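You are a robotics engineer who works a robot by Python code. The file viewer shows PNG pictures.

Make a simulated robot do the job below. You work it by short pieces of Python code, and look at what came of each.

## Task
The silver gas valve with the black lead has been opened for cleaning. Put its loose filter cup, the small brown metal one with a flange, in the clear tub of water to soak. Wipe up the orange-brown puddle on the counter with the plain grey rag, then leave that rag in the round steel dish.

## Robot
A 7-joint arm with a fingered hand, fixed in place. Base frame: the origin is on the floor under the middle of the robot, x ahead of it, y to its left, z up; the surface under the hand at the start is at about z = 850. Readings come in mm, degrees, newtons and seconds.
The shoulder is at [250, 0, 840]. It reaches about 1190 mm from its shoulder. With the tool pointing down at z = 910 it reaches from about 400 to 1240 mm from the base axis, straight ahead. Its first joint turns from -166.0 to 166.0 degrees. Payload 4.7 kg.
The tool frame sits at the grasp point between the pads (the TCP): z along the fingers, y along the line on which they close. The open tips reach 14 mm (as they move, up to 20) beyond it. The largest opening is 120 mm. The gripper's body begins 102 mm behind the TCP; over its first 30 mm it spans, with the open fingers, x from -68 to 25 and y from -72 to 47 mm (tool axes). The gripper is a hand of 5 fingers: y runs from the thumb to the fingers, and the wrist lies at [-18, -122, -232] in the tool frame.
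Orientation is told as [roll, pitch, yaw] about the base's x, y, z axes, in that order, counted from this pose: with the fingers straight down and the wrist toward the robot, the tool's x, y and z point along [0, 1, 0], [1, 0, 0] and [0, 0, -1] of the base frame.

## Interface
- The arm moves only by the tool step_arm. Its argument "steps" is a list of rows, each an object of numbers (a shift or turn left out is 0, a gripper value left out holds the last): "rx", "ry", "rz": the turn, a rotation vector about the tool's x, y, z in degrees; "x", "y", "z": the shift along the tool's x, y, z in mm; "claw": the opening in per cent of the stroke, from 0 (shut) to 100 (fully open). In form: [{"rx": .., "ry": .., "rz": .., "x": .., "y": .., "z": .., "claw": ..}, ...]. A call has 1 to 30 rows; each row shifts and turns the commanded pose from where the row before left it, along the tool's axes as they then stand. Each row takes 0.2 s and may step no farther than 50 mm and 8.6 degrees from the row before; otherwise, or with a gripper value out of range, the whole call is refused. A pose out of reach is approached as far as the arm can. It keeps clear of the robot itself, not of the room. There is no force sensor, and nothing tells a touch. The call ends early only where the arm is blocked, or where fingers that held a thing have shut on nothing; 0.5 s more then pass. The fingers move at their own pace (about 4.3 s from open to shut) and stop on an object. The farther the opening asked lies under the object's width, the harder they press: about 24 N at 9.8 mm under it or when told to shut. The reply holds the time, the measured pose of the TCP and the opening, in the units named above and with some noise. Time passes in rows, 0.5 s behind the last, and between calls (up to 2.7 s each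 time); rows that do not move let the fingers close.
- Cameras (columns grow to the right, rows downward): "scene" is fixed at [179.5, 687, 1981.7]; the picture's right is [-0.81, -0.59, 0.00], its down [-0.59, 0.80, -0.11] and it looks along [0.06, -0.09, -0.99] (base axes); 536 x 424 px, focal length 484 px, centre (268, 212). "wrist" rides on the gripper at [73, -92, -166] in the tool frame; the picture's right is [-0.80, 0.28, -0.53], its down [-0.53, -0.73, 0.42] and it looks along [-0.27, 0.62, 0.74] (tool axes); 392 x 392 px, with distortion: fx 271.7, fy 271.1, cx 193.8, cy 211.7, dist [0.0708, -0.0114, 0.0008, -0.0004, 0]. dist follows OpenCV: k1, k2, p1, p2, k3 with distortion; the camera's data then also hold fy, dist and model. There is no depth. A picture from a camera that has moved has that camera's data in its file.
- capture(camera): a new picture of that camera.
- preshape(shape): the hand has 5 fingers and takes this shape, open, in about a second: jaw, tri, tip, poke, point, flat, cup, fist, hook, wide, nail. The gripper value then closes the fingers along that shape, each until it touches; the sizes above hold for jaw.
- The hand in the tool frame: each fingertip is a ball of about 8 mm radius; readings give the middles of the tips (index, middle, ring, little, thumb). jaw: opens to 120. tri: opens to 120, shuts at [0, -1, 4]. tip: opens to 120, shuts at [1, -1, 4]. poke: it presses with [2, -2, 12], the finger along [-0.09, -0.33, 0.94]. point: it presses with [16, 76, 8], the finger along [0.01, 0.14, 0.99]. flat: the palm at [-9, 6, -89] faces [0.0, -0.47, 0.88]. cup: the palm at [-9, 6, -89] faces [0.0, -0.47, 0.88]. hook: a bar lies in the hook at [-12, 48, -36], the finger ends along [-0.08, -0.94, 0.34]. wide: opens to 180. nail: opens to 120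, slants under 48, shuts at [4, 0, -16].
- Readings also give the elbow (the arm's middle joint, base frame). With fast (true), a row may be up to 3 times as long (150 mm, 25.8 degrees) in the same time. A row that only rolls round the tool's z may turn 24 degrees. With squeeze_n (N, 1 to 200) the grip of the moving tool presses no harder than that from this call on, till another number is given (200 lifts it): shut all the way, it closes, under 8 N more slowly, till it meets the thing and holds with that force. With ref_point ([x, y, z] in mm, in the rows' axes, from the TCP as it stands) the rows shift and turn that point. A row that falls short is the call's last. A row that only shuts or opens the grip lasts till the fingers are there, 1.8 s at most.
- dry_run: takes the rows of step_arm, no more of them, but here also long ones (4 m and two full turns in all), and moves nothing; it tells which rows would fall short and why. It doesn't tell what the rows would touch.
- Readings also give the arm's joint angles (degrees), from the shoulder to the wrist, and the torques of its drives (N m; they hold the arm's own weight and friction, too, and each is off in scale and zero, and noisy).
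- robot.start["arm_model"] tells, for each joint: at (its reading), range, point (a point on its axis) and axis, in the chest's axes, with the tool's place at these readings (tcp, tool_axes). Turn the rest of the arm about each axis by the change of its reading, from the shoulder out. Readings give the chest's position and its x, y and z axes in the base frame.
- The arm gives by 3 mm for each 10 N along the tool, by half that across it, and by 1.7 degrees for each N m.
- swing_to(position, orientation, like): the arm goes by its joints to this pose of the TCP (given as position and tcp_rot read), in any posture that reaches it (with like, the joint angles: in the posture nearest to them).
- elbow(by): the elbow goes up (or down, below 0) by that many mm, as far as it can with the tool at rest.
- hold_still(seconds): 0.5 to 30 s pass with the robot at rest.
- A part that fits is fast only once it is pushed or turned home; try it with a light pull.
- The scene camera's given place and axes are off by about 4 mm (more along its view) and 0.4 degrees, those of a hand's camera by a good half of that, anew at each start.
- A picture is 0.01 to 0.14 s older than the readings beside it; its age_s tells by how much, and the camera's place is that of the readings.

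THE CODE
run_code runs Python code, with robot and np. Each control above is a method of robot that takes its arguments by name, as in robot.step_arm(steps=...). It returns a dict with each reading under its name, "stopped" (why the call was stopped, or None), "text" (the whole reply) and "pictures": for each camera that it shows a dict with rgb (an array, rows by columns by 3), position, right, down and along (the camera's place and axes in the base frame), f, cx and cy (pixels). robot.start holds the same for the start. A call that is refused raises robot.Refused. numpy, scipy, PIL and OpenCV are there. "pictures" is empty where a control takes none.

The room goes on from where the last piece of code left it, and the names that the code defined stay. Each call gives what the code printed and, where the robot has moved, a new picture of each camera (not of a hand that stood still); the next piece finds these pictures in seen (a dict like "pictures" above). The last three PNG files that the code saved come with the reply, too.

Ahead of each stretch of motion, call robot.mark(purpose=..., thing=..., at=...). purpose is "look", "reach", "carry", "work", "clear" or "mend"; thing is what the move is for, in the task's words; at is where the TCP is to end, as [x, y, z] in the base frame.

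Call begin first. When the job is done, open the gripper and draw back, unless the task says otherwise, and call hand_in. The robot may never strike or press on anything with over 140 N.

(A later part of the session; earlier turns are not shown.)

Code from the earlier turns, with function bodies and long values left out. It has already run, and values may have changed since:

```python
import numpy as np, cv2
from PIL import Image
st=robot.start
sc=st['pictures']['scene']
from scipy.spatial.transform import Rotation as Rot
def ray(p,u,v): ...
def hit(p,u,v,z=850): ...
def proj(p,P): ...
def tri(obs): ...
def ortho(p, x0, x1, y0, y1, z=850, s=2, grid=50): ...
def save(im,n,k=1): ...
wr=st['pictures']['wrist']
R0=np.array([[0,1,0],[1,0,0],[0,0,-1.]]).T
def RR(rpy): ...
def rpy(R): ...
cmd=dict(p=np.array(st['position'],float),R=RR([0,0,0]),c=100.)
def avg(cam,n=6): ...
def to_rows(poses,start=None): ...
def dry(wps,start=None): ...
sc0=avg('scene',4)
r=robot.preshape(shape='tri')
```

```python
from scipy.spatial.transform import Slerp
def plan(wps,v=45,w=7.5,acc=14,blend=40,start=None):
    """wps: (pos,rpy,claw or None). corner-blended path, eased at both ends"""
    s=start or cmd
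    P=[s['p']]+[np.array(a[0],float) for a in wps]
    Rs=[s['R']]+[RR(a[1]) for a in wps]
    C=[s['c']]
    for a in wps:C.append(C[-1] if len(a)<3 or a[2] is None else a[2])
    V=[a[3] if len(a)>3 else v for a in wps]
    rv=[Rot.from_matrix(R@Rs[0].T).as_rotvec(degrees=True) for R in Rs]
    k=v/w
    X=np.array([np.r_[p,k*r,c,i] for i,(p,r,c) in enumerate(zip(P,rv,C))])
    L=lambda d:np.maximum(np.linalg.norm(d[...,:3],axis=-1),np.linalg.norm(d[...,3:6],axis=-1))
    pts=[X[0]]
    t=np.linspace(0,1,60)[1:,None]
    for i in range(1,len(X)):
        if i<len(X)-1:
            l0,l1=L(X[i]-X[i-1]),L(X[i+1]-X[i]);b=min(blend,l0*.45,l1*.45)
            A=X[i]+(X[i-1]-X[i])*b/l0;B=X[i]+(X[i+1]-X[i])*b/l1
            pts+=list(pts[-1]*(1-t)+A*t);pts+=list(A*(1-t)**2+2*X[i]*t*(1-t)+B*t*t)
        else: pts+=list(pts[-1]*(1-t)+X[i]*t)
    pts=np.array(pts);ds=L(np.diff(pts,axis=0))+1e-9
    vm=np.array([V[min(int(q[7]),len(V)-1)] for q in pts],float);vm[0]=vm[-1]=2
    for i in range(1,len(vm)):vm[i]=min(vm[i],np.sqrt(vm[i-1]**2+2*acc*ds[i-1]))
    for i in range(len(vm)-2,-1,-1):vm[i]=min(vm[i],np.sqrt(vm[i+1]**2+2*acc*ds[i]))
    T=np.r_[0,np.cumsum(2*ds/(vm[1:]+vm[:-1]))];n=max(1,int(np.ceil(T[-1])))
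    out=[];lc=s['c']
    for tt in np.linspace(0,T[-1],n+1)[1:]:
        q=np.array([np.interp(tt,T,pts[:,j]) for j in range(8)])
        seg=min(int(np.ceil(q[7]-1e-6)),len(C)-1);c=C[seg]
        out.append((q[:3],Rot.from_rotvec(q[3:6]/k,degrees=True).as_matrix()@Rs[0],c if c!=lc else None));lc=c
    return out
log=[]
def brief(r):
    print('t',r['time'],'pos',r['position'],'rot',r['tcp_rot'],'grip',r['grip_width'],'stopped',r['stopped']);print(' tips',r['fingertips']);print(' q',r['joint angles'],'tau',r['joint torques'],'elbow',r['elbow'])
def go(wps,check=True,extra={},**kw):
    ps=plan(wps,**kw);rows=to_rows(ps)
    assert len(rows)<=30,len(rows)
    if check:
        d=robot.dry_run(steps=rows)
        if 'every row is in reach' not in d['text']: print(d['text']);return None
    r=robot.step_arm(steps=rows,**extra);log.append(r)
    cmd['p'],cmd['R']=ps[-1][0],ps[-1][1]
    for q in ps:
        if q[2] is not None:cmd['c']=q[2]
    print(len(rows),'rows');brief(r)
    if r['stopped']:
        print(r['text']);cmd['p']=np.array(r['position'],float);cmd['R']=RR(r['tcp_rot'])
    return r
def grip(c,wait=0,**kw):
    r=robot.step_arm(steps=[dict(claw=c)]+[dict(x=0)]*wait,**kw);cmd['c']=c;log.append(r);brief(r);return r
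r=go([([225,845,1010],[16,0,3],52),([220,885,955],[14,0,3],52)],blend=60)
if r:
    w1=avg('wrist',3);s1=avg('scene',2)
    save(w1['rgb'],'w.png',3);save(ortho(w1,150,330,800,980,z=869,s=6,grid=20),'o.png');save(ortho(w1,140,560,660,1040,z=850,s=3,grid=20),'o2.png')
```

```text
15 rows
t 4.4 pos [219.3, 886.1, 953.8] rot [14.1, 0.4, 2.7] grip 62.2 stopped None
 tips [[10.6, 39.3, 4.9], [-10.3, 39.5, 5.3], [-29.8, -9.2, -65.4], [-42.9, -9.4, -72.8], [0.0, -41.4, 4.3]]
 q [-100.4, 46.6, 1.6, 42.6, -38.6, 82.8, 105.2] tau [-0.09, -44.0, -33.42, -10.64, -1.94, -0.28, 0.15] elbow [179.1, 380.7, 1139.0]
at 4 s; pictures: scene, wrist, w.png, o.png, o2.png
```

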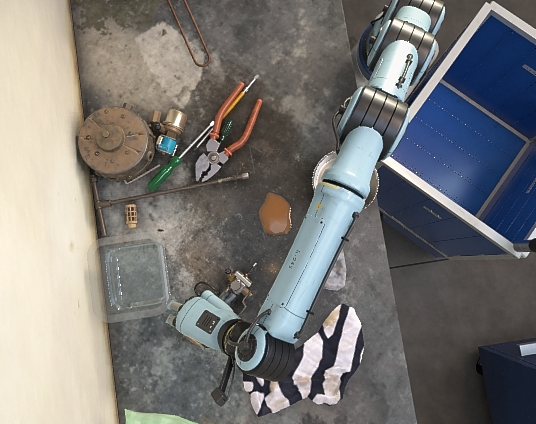

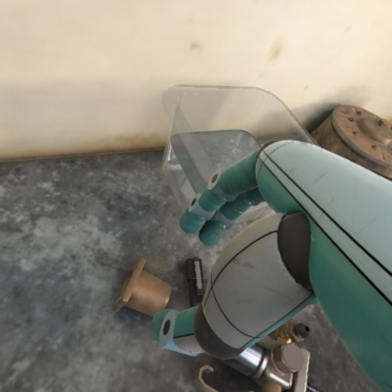

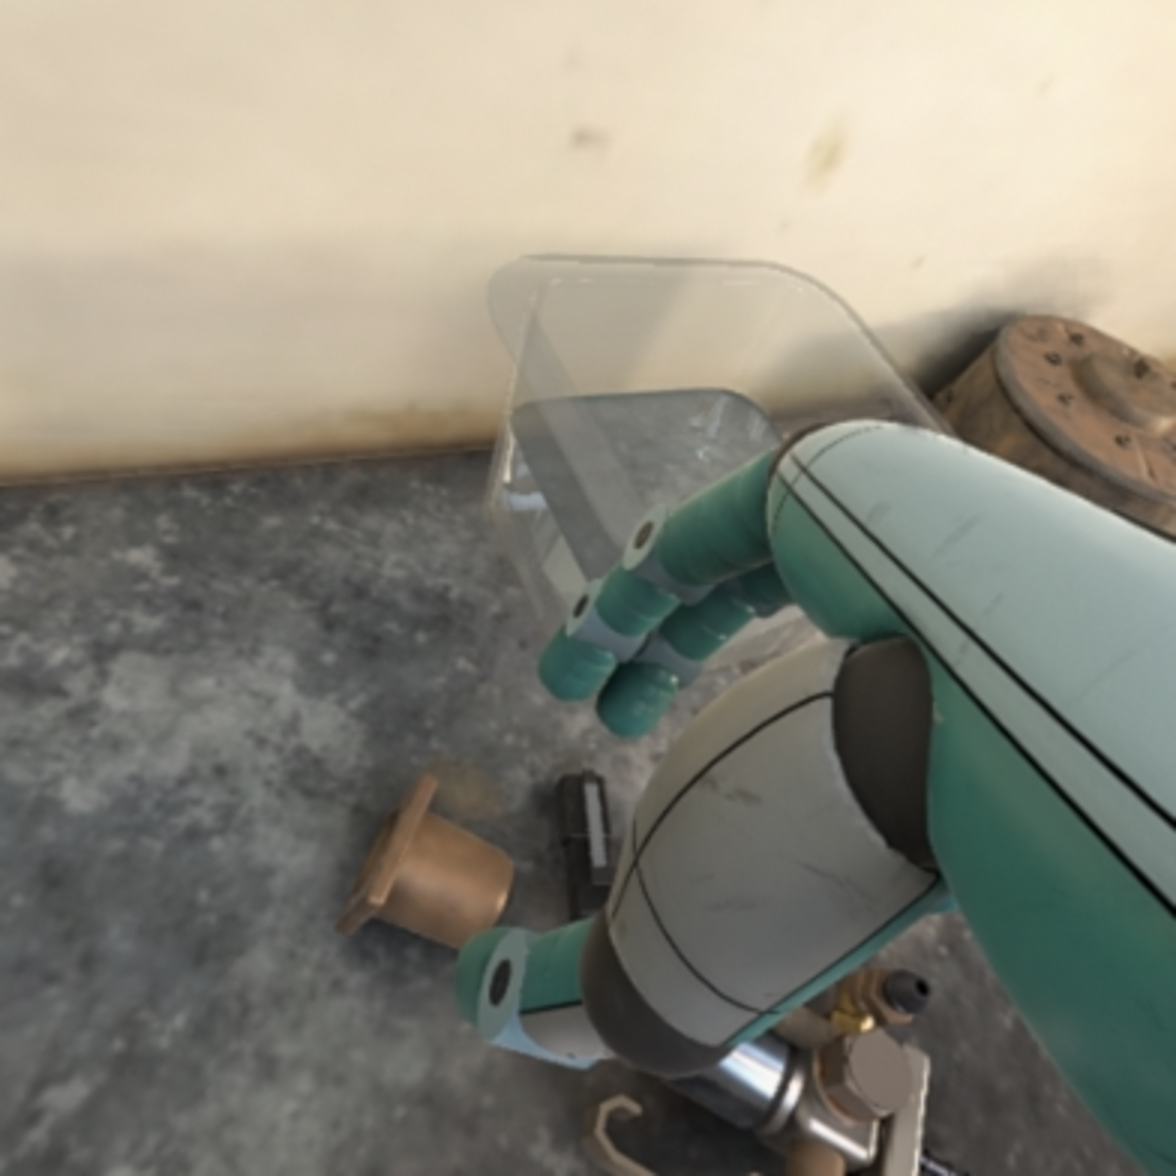

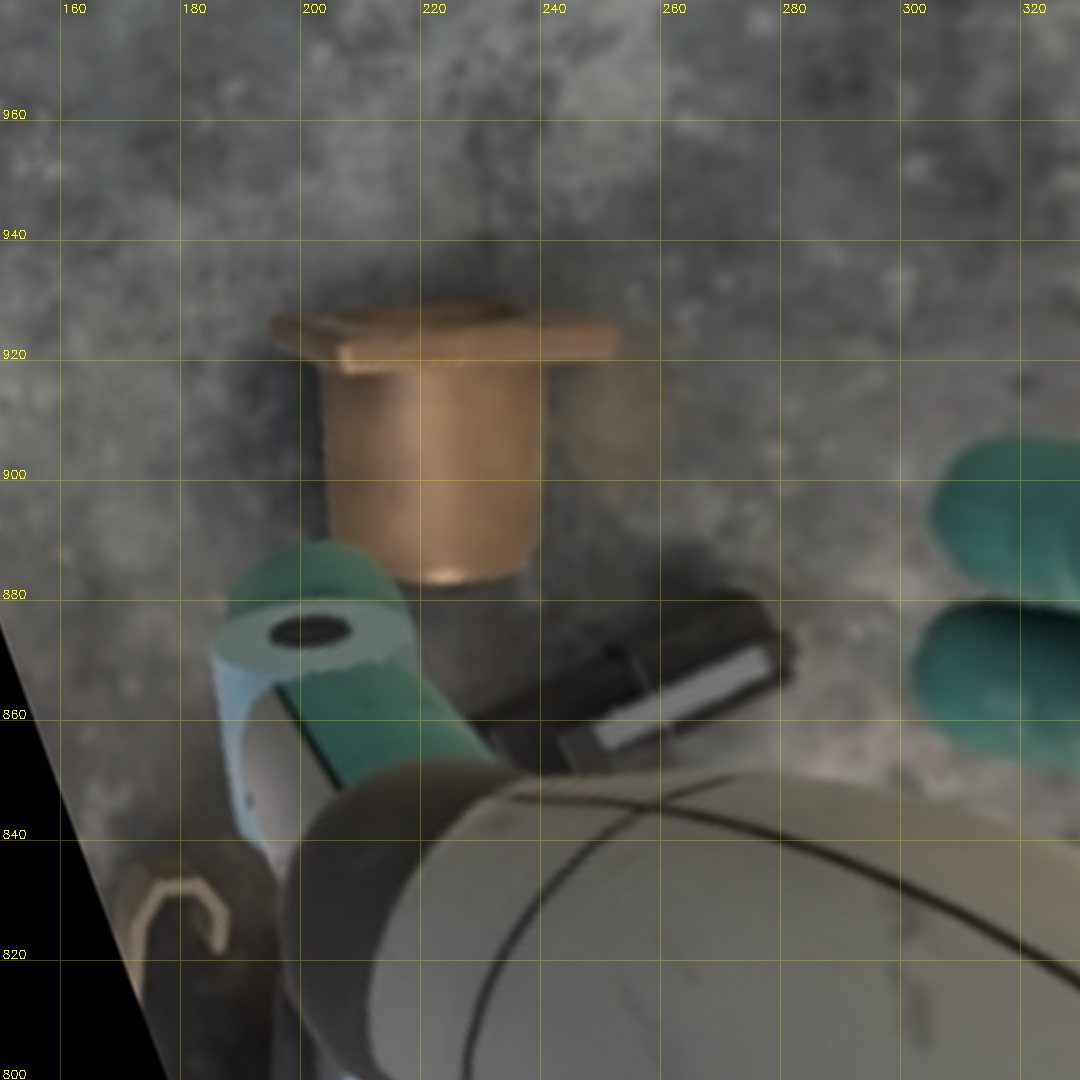

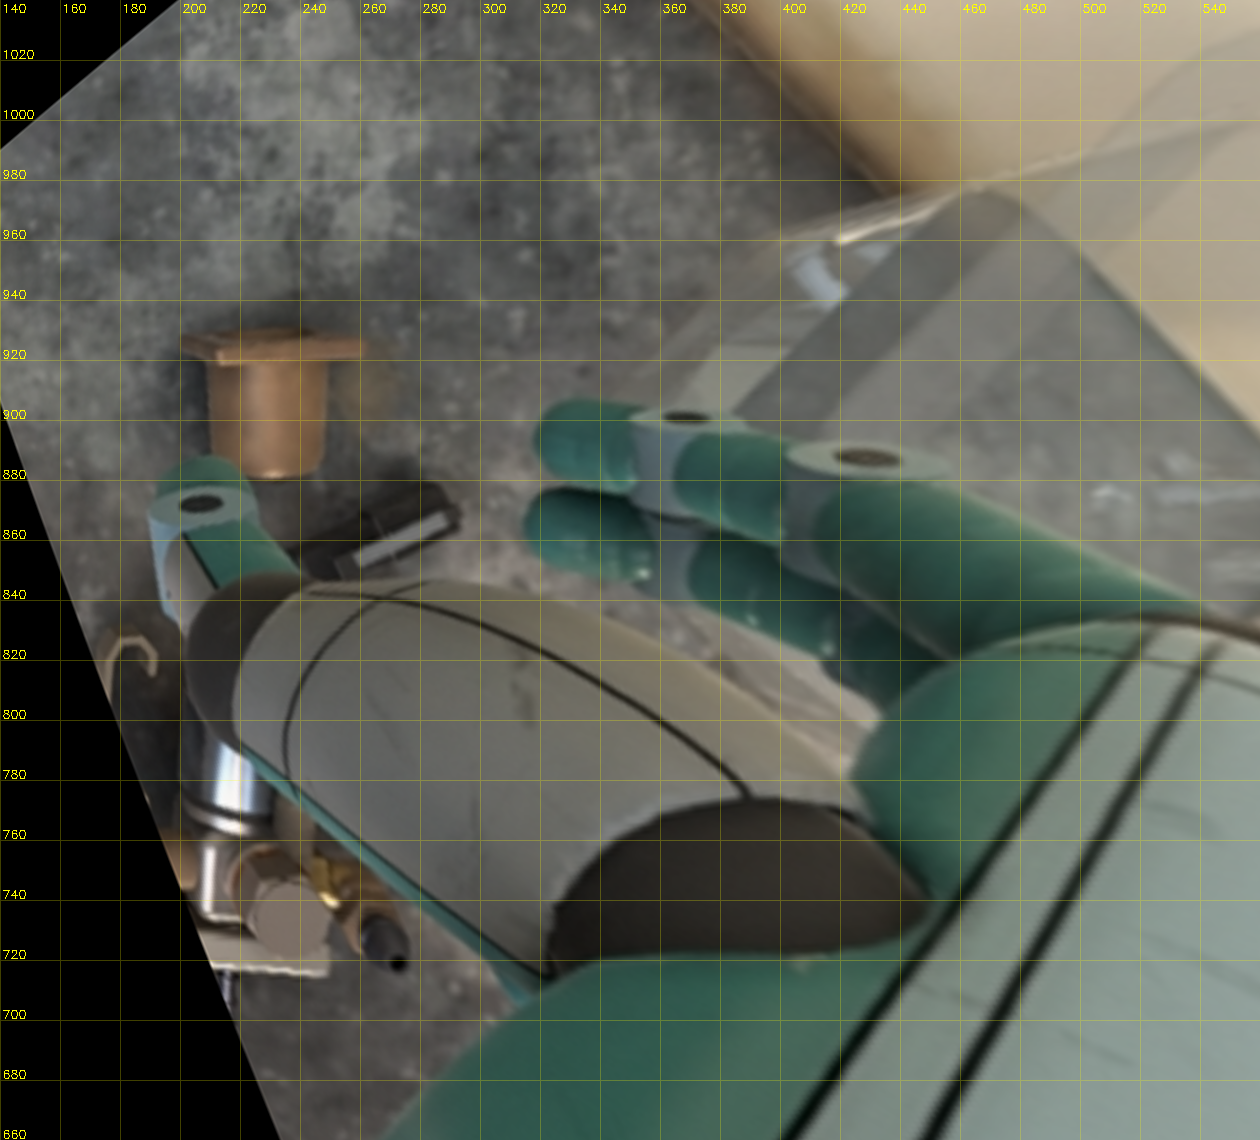

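```python
# far rim edge and far water edge: x+y as function of z for both cameras
def sc_from_ortho(x,y): return proj(sc0,[x,y,850])[0]
for nm,wp,sp in [('rim far',[(560,256),(650,259),(750,262)],[(460,989),(500,948),(530,917)]),('water far',[(570,399),(640,393),(700,389)],[(424,967),(460,933),(490,903)]),('rim right',[(860,320),(900,372),(935,418)],[(535,872),(500,838),(470,810)])]:
    for z in (870,880,890,900,910,930,940,950,960):
        a=np.array([hit(w1,(u+.5)/3-.5,(v+.5)/3-.5,z) for u,v in wp]);b=np.array([hit(sc0,*sc_from_ortho(*q),z) for q in sp])
        sg=-1 if 'right' in nm else 1
        print(nm,z,(a[:,0]+sg*a[:,1]).round(),(b[:,0]+sg*b[:,1]).round())
save(np.hstack([ortho(sc0,280,540,760,1020,z=945,s=3,grid=20),ortho(w1,280,540,760,1020,z=945,s=3,grid=20)]),'o.png')
```

```text
rim far 870 [1586. 1586. 1585.] [1439. 1438. 1437.]
rim far 880 [1566. 1565. 1564.] [1434. 1433. 1432.]
rim far 890 [1545. 1545. 1544.] [1428. 1427. 1427.]
rim far 900 [1524. 1524. 1523.] [1423. 1422. 1421.]
rim far 910 [1504. 1503. 1502.] [1418. 1417. 1416.]
rim far 930 [1462. 1462. 1461.] [1408. 1407. 1406.]
rim far 940 [1442. 1441. 1440.] [1403. 1402. 1401.]
rim far 950 [1421. 1421. 1420.] [1398. 1397. 1396.]
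rim far 960 [1400. 1400. 1399.] [1392. 1392. 1391.]
water far 870 [1424. 1425. 1425.] [1382. 1384. 1384.]
water far 880 [1409. 1411. 1411.] [1377. 1379. 1379.]
water far 890 [1395. 1396. 1396.] [1372. 1374. 1374.]
water far 900 [1380. 1382. 1382.] [1368. 1370. 1370.]
water far 910 [1366. 1367. 1367.] [1363. 1365. 1365.]
water far 930 [1337. 1338. 1338.] [1354. 1356. 1356.]
water far 940 [1322. 1323. 1323.] [1349. 1351. 1351.]
water far 950 [1308. 1309. 1309.] [1345. 1347. 1347.]
water far 960 [1293. 1294. 1294.] [1340. 1342. 1342.]
rim right 870 [-125. -127. -130.] [-340. -341. -343.]
rim right 880 [-150. -152. -155.] [-342. -343. -344.]
rim right 890 [-175. -177. -180.] [-343. -344. -346.]
rim right 900 [-200. -202. -204.] [-345. -346. -347.]
rim right 910 [-224. -227. -229.] [-346. -347. -349.]
rim right 930 [-274. -276. -279.] [-349. -350. -352.]
rim right 940 [-299. -301. -303.] [-351. -352. -353.]
rim right 950 [-324. -326. -328.] [-352. -353. -355.]
rim right 960 [-349. -351. -353.] [-354. -355. -356.]
at 4 s; pictures: o.png
```

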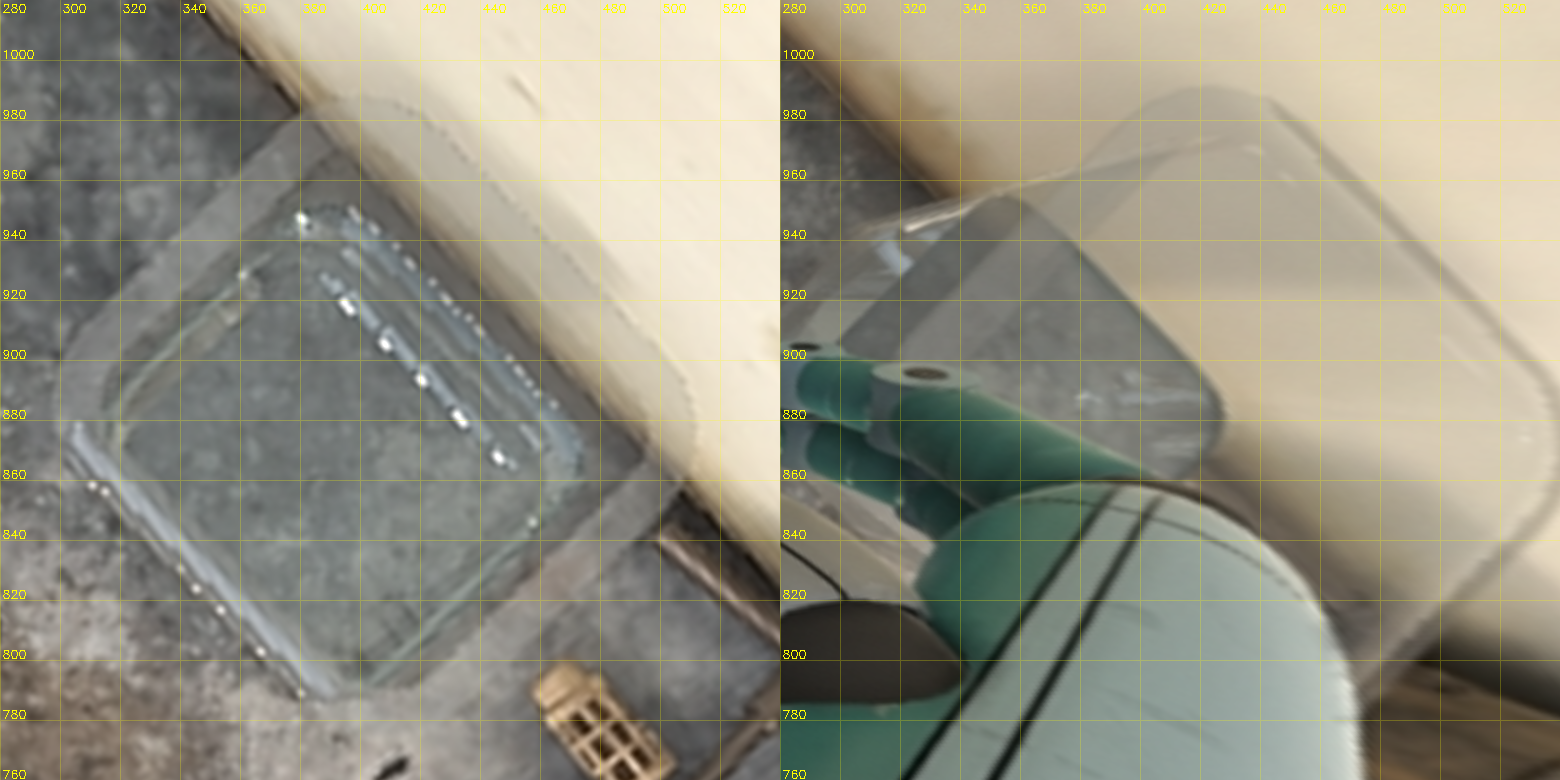

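```python
save(np.hstack([ortho(s1,200,340,820,960,z=985,s=5,grid=20),ortho(sc0,200,340,820,960,z=964,s=5,grid=20)]),'o.png')
R=RR(r['tcp_rot']);p=np.array(r['position'])
for u,v in[(645,537),(581,605),(572,668)]:
    o,d=ray(w1,u/3,v/3);o=R.T@(o-p);d=R.T@d
    for x in(10,20):print((o+d*(x-o[0])/d[0]).round())
```

```text
[ 10.  84. -14.]
[ 20.  56. -38.]
[10. 76. 18.]
[ 20.  49. -11.]
[10. 43.  5.]
[ 20.  21. -22.]
at 4 s; pictures: o.png
```

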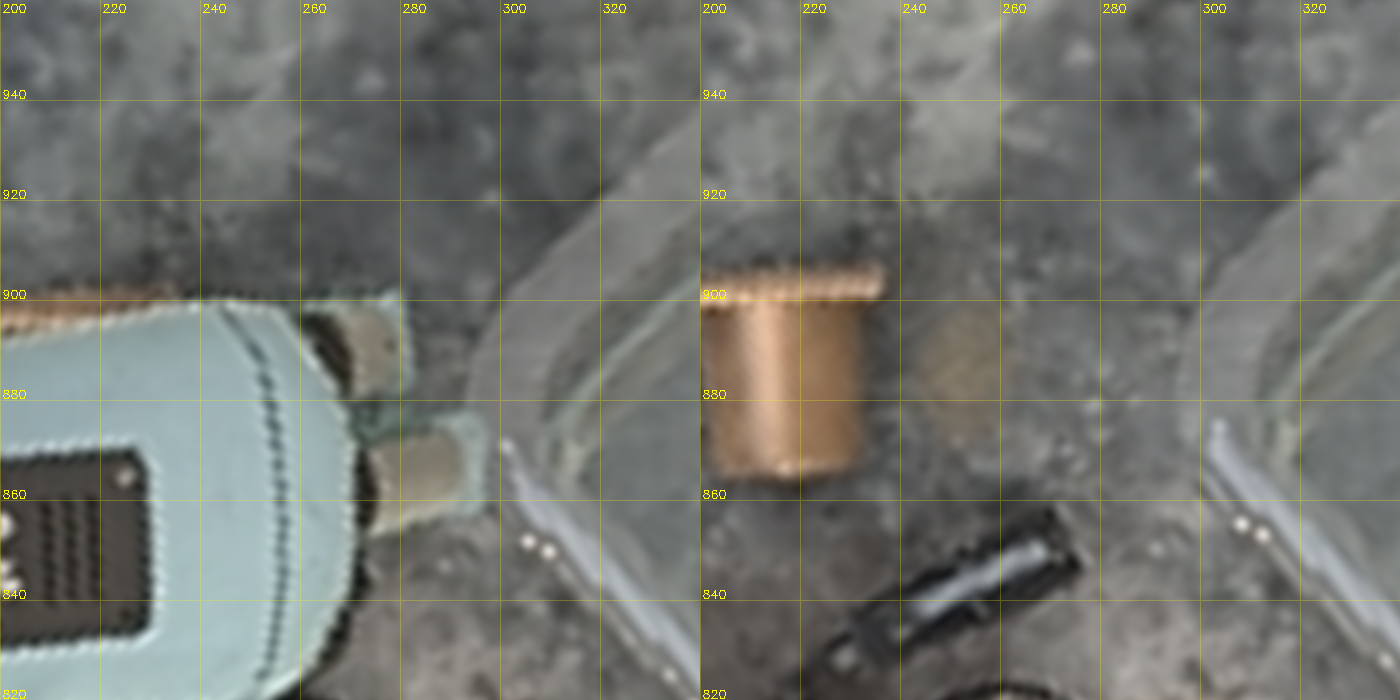

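```python
robot.mark(purpose='reach',thing='filter cup',at=[222,899,874])
r=go([([208,889,946],[13,-2,3],50,14),([210,895,903],[11,-5,3],None,20),([222,899.5,874],[10,-5,3],None,14)],blend=12,acc=8)
if r:
    w2=avg('wrist',2);save(w2['rgb'],'w.png',3)
```

```text
8 rows
t 6.6 pos [221.6, 900.6, 873.0] rot [10.0, -4.9, 3.1] grip 59.6 stopped None
 tips [[10.2, 37.7, 5.1], [-9.7, 37.7, 4.6], [-30.1, -8.7, -66.2], [-42.9, -9.4, -72.8], [0.2, -38.9, 4.0]]
 q [-101.2, 51.9, 3.5, 41.1, -43.2, 82.8, 106.6] tau [-0.08, -45.8, -34.75, -10.77, -2.01, -0.06, 0.19] elbow [167.3, 407.2, 1093.2]
at 7 s; pictures: scene, wrist, w.png
```

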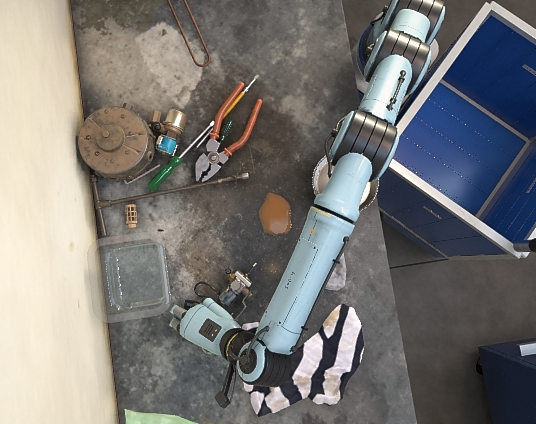

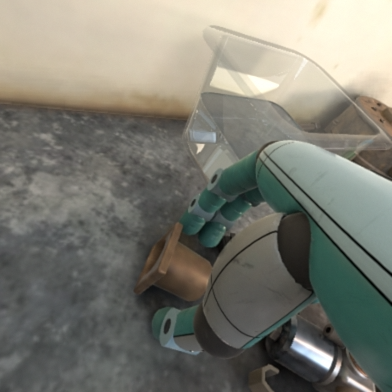

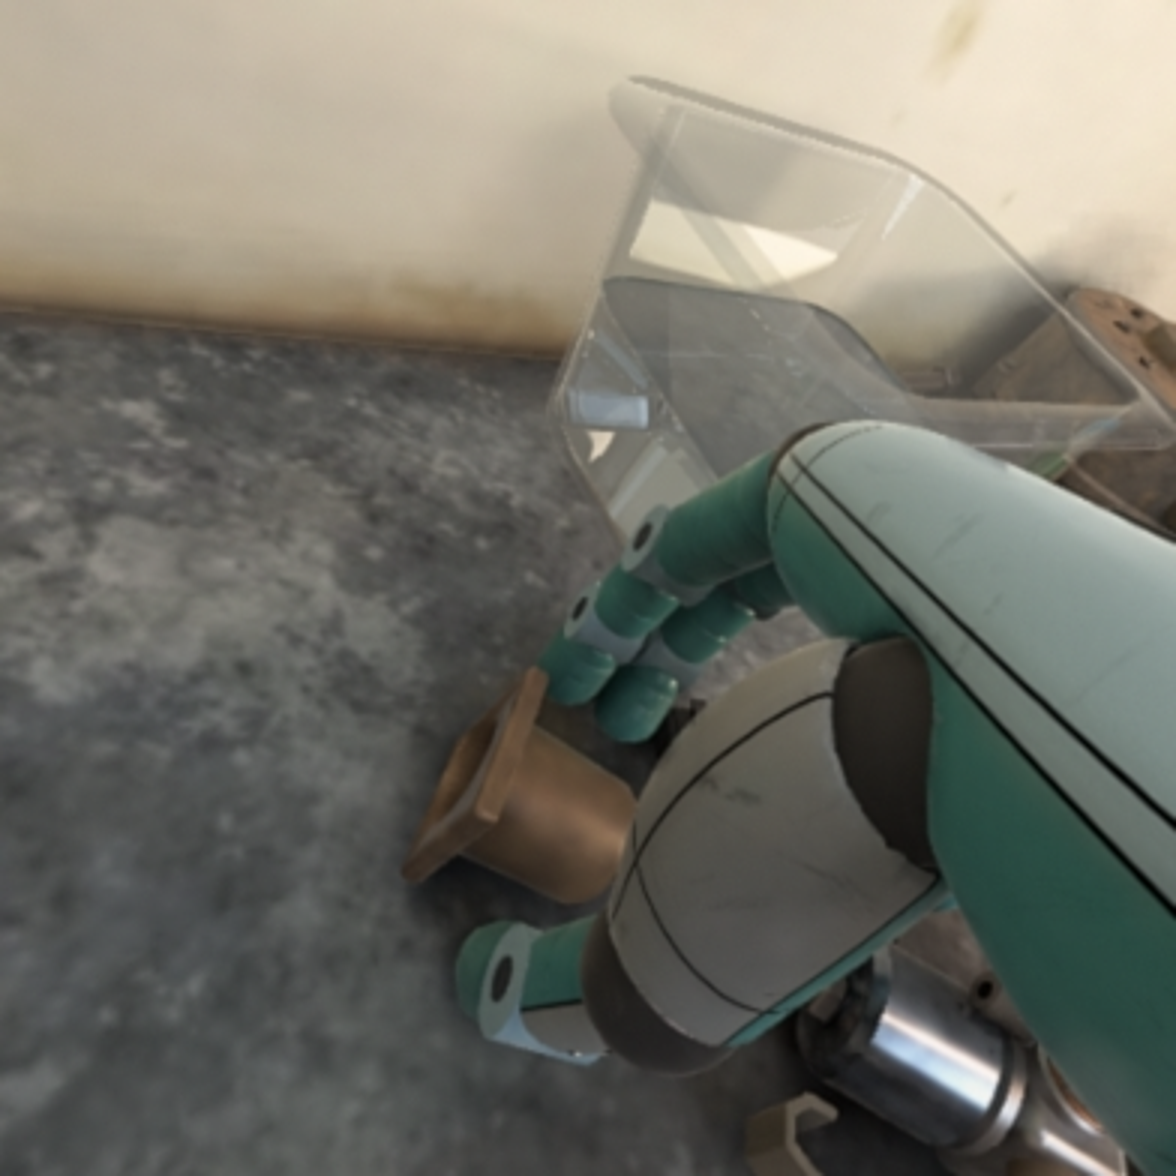

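```python
r=grip(0,squeeze_n=12)
w3=avg('wrist',2);s3=avg('scene',3);save(w3['rgb'],'w.png',3)
save(np.hstack([ortho(s3,180,540,760,1020,z=964,s=2.3,grid=20),ortho(sc0,180,540,760,1020,z=964,s=2.3,grid=20)]),'o.png')
```

```text
t 8.8 pos [221.7, 900.5, 873.0] rot [10.0, -5.0, 3.0] grip 28.5 stopped None
 tips [[10.2, 20.8, 5.4], [-10.3, 21.8, 3.6], [-29.0, -8.1, -73.1], [-42.5, -9.1, -79.9], [-0.2, -26.3, 3.0]]
 q [-101.2, 51.9, 3.5, 41.1, -43.2, 82.8, 106.6] tau [-0.77, -45.4, -35.06, -10.76, -1.97, 0.11, 0.19] elbow [167.3, 407.2, 1093.2]
at 9 s; pictures: scene, wrist, w.png, o.png
```

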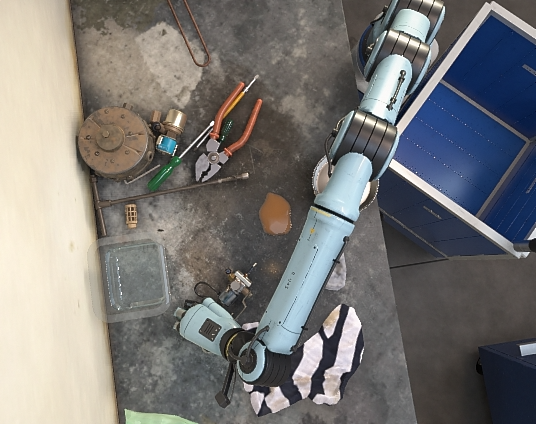

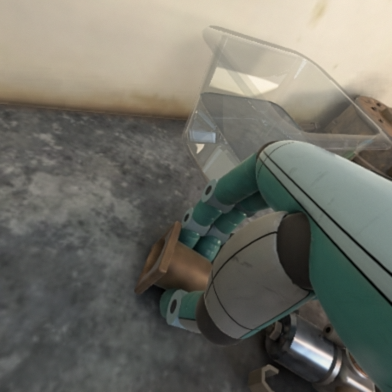

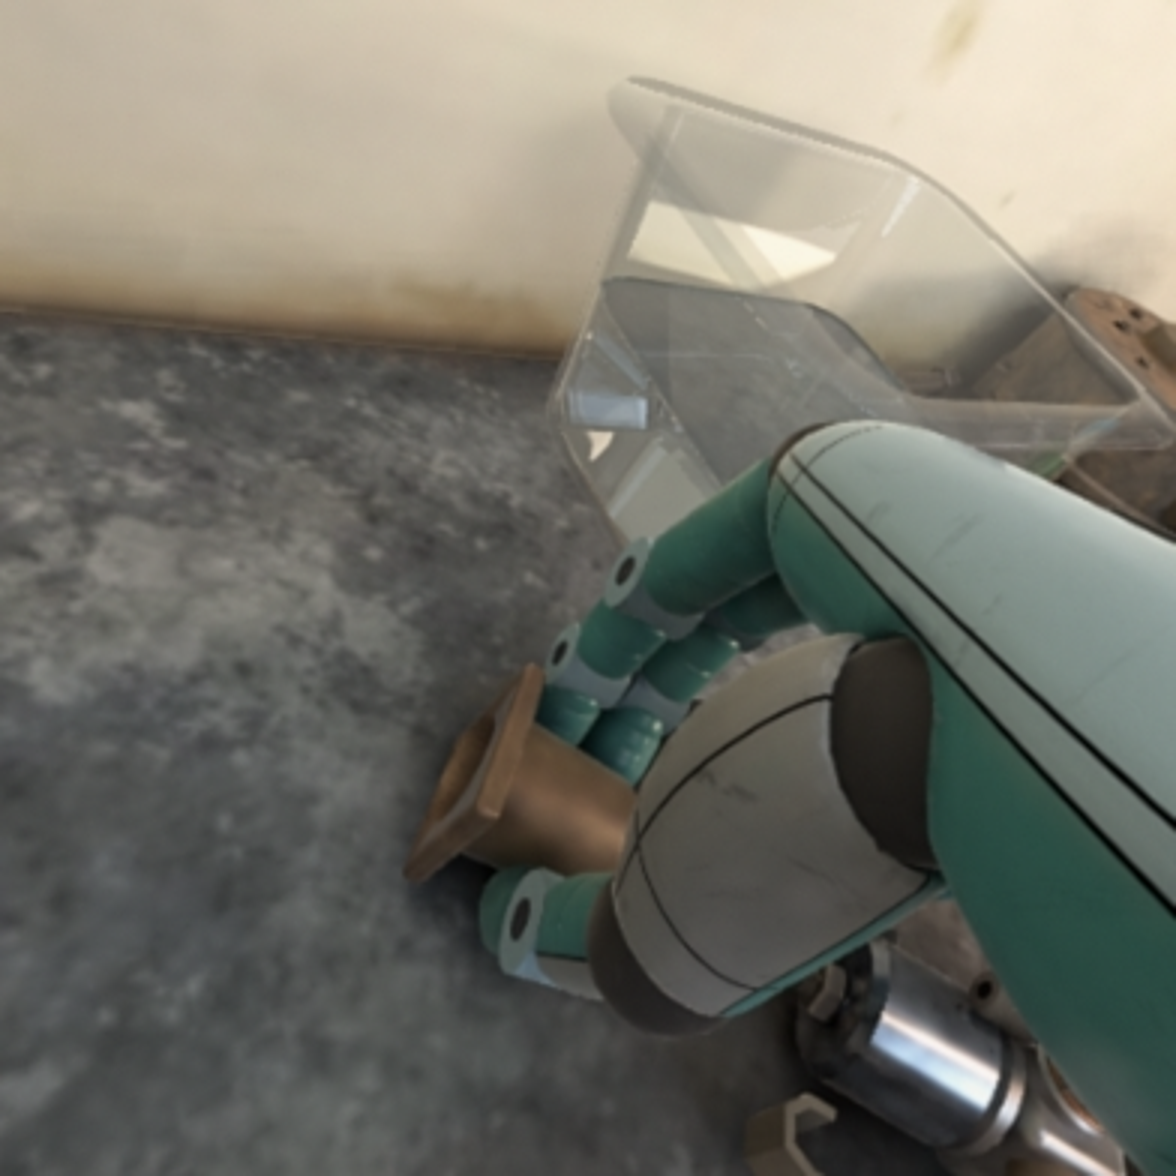

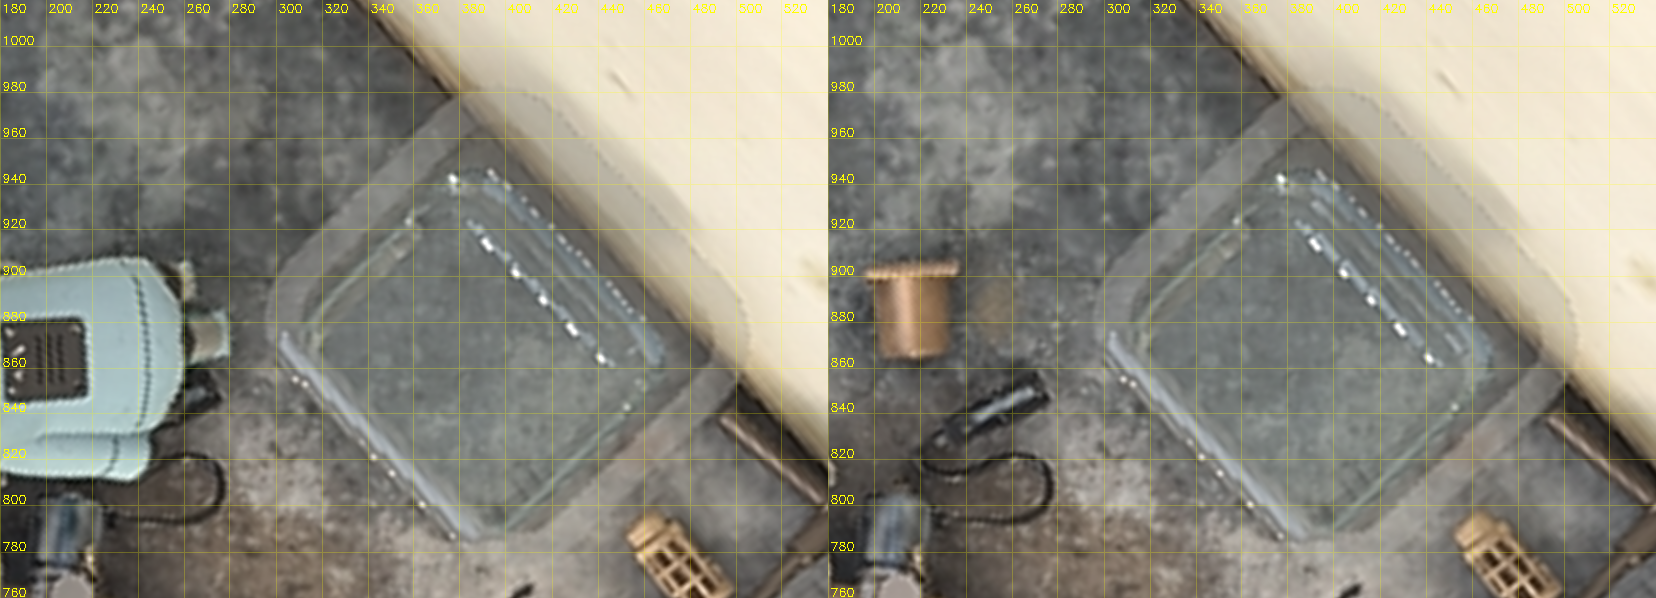

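```python
robot.mark(purpose='carry',thing='filter cup',at=[397,891,925])
r=go([([214,893,930],[13,-5,3],None,25),([222,875,1014],[17,-5,3],None,35),([392,878,1016],[15,-5,3],None,40),([396,888,968],[12,-5,3],None,25)],blend=40,acc=10)
if r:
    w4=avg('wrist',2);s4=avg('scene',3);save(w4['rgb'],'w.png',3)
    save(np.hstack([ortho(s4,270,530,760,1020,z=964,s=3,grid=20),ortho(w4,270,530,760,1020,z=964,s=3,grid=20)]),'o.png')
```

```text
14 rows
t 12.2 pos [396.4, 888.3, 967.9] rot [12.3, -5.1, 2.7] grip 28.3 stopped None
 tips [[10.2, 20.8, 5.4], [-10.3, 21.8, 3.6], [-29.7, -5.5, -77.7], [-44.2, -7.3, -83.5], [0.8, -26.5, 4.5]]
 q [-89.5, 44.8, 3.2, 43.1, -42.4, 77.1, 95.7] tau [-0.42, -44.34, -34.87, -11.15, -2.01, -0.43, 0.25] elbow [251.1, 382.3, 1146.0]
at 12 s; pictures: scene, wrist, w.png, o.png
```

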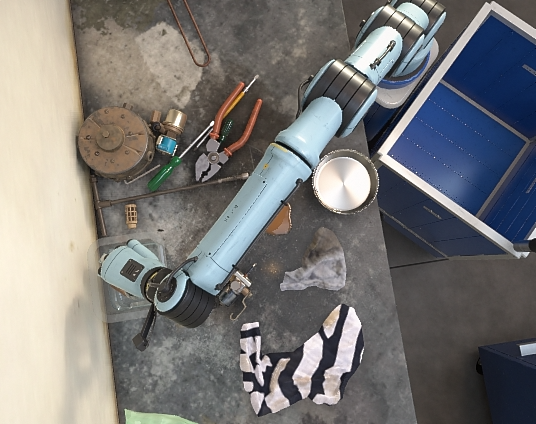

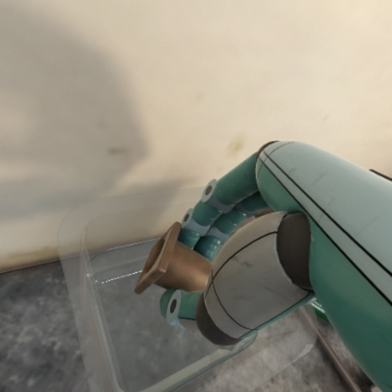

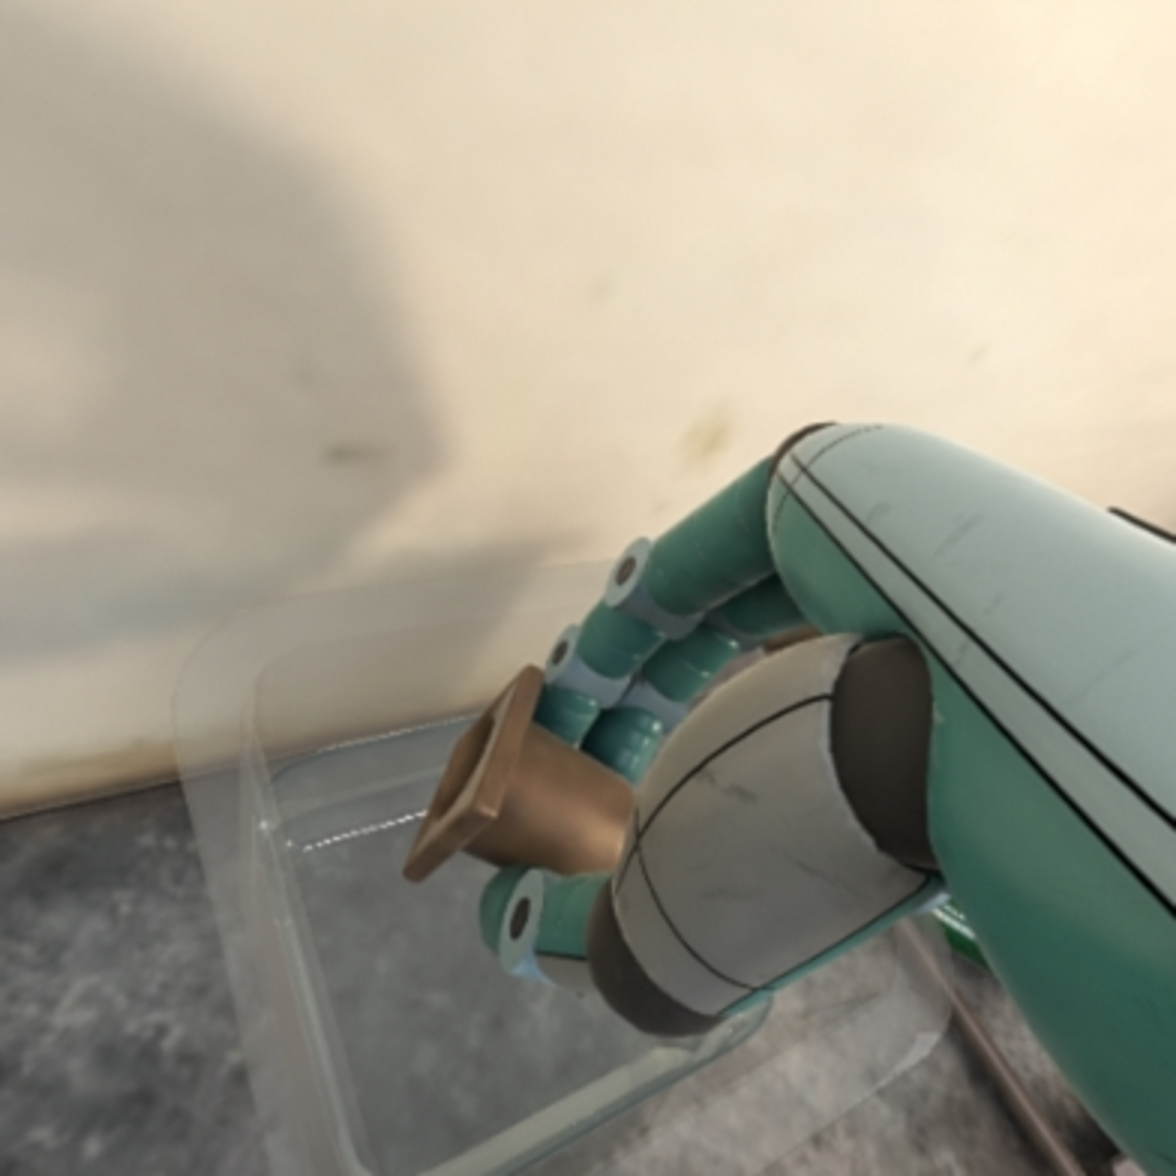

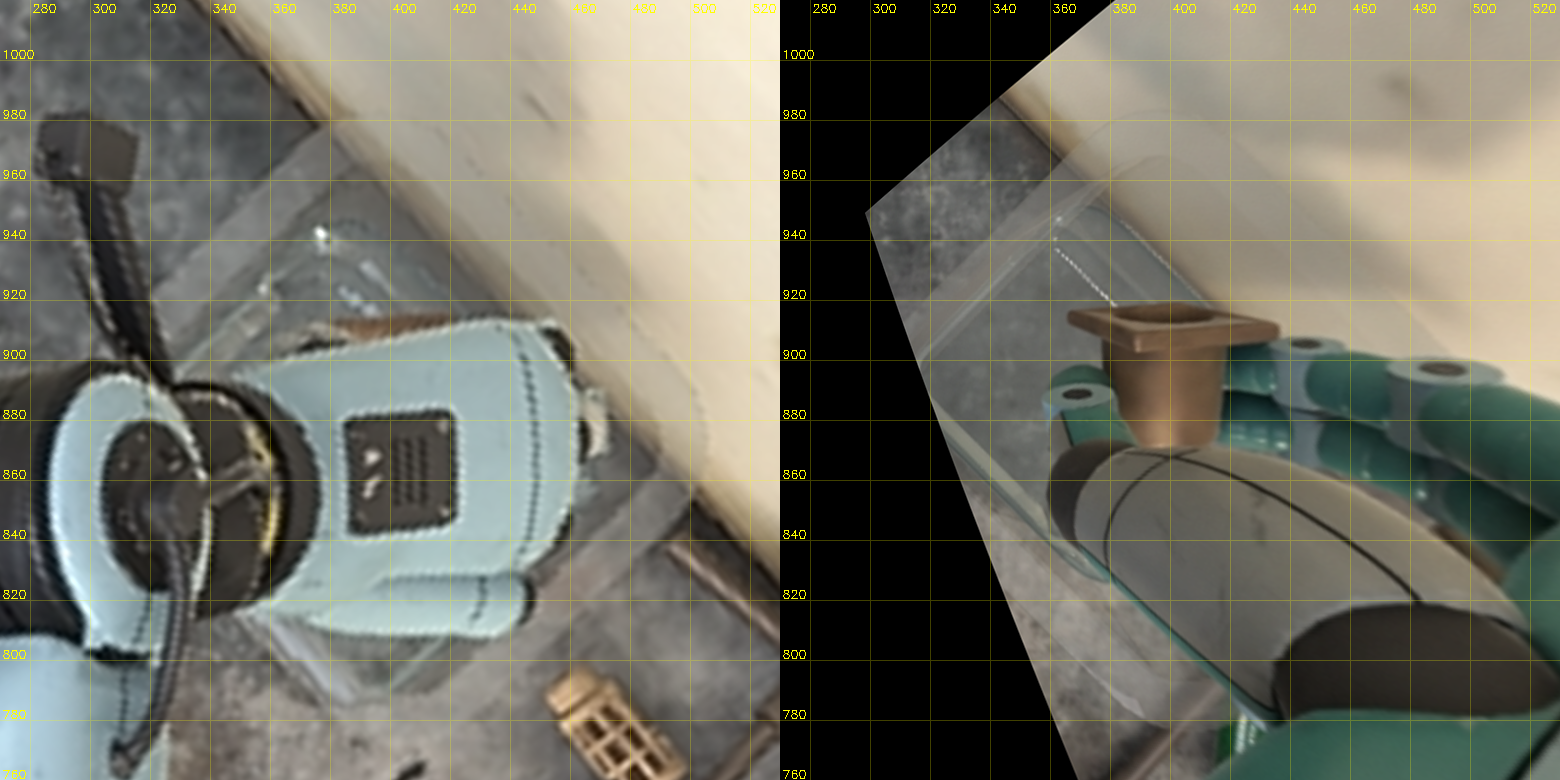

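```python
robot.mark(purpose='carry',thing='filter cup',at=[394,888,923])
r=go([([394,888,923],[10,-5,3],None,16)],acc=8)
robot.mark(purpose='clear',thing='filter cup',at=[394,888,923])
r=grip(41)
w5=avg('wrist',2);save(w5['rgb'],'w.png',3)
save(ortho(sc0,-30,370,400,760,z=852,s=3.4,grid=20),'o.png')
```

```text
5 rows
t 13.5 pos [394.5, 889.1, 920.9] rot [10.1, -4.8, 3.0] grip 28.1 stopped None
 tips [[10.2, 20.8, 5.4], [-9.5, 20.9, 5.0], [-30.7, -5.6, -77.6], [-44.2, -7.3, -83.5], [1.1, -25.4, 4.0]]
 q [-89.5, 45.4, 5.1, 44.8, -42.6, 75.7, 97.1] tau [-0.24, -43.83, -34.86, -11.38, -1.93, -0.34, 0.19] elbow [252.5, 390.1, 1134.4]
t 14.5 pos [394.3, 889.1, 920.5] rot [10.1, -4.8, 3.0] grip 49.4 stopped None
 tips [[10.6, 32.6, 4.8], [-10.2, 32.7, 5.1], [-29.2, -7.7, -66.0], [-43.2, -10.2, -74.5], [0.0, -34.6, 3.3]]
 q [-89.5, 45.4, 5.1, 44.8, -42.6, 75.7, 97.2] tau [-0.32, -43.13, -34.8, -10.75, -1.85, -0.17, 0.15] elbow [252.5, 390.1, 1134.4]
at 15 s; pictures: scene, wrist, w.png, o.png
```

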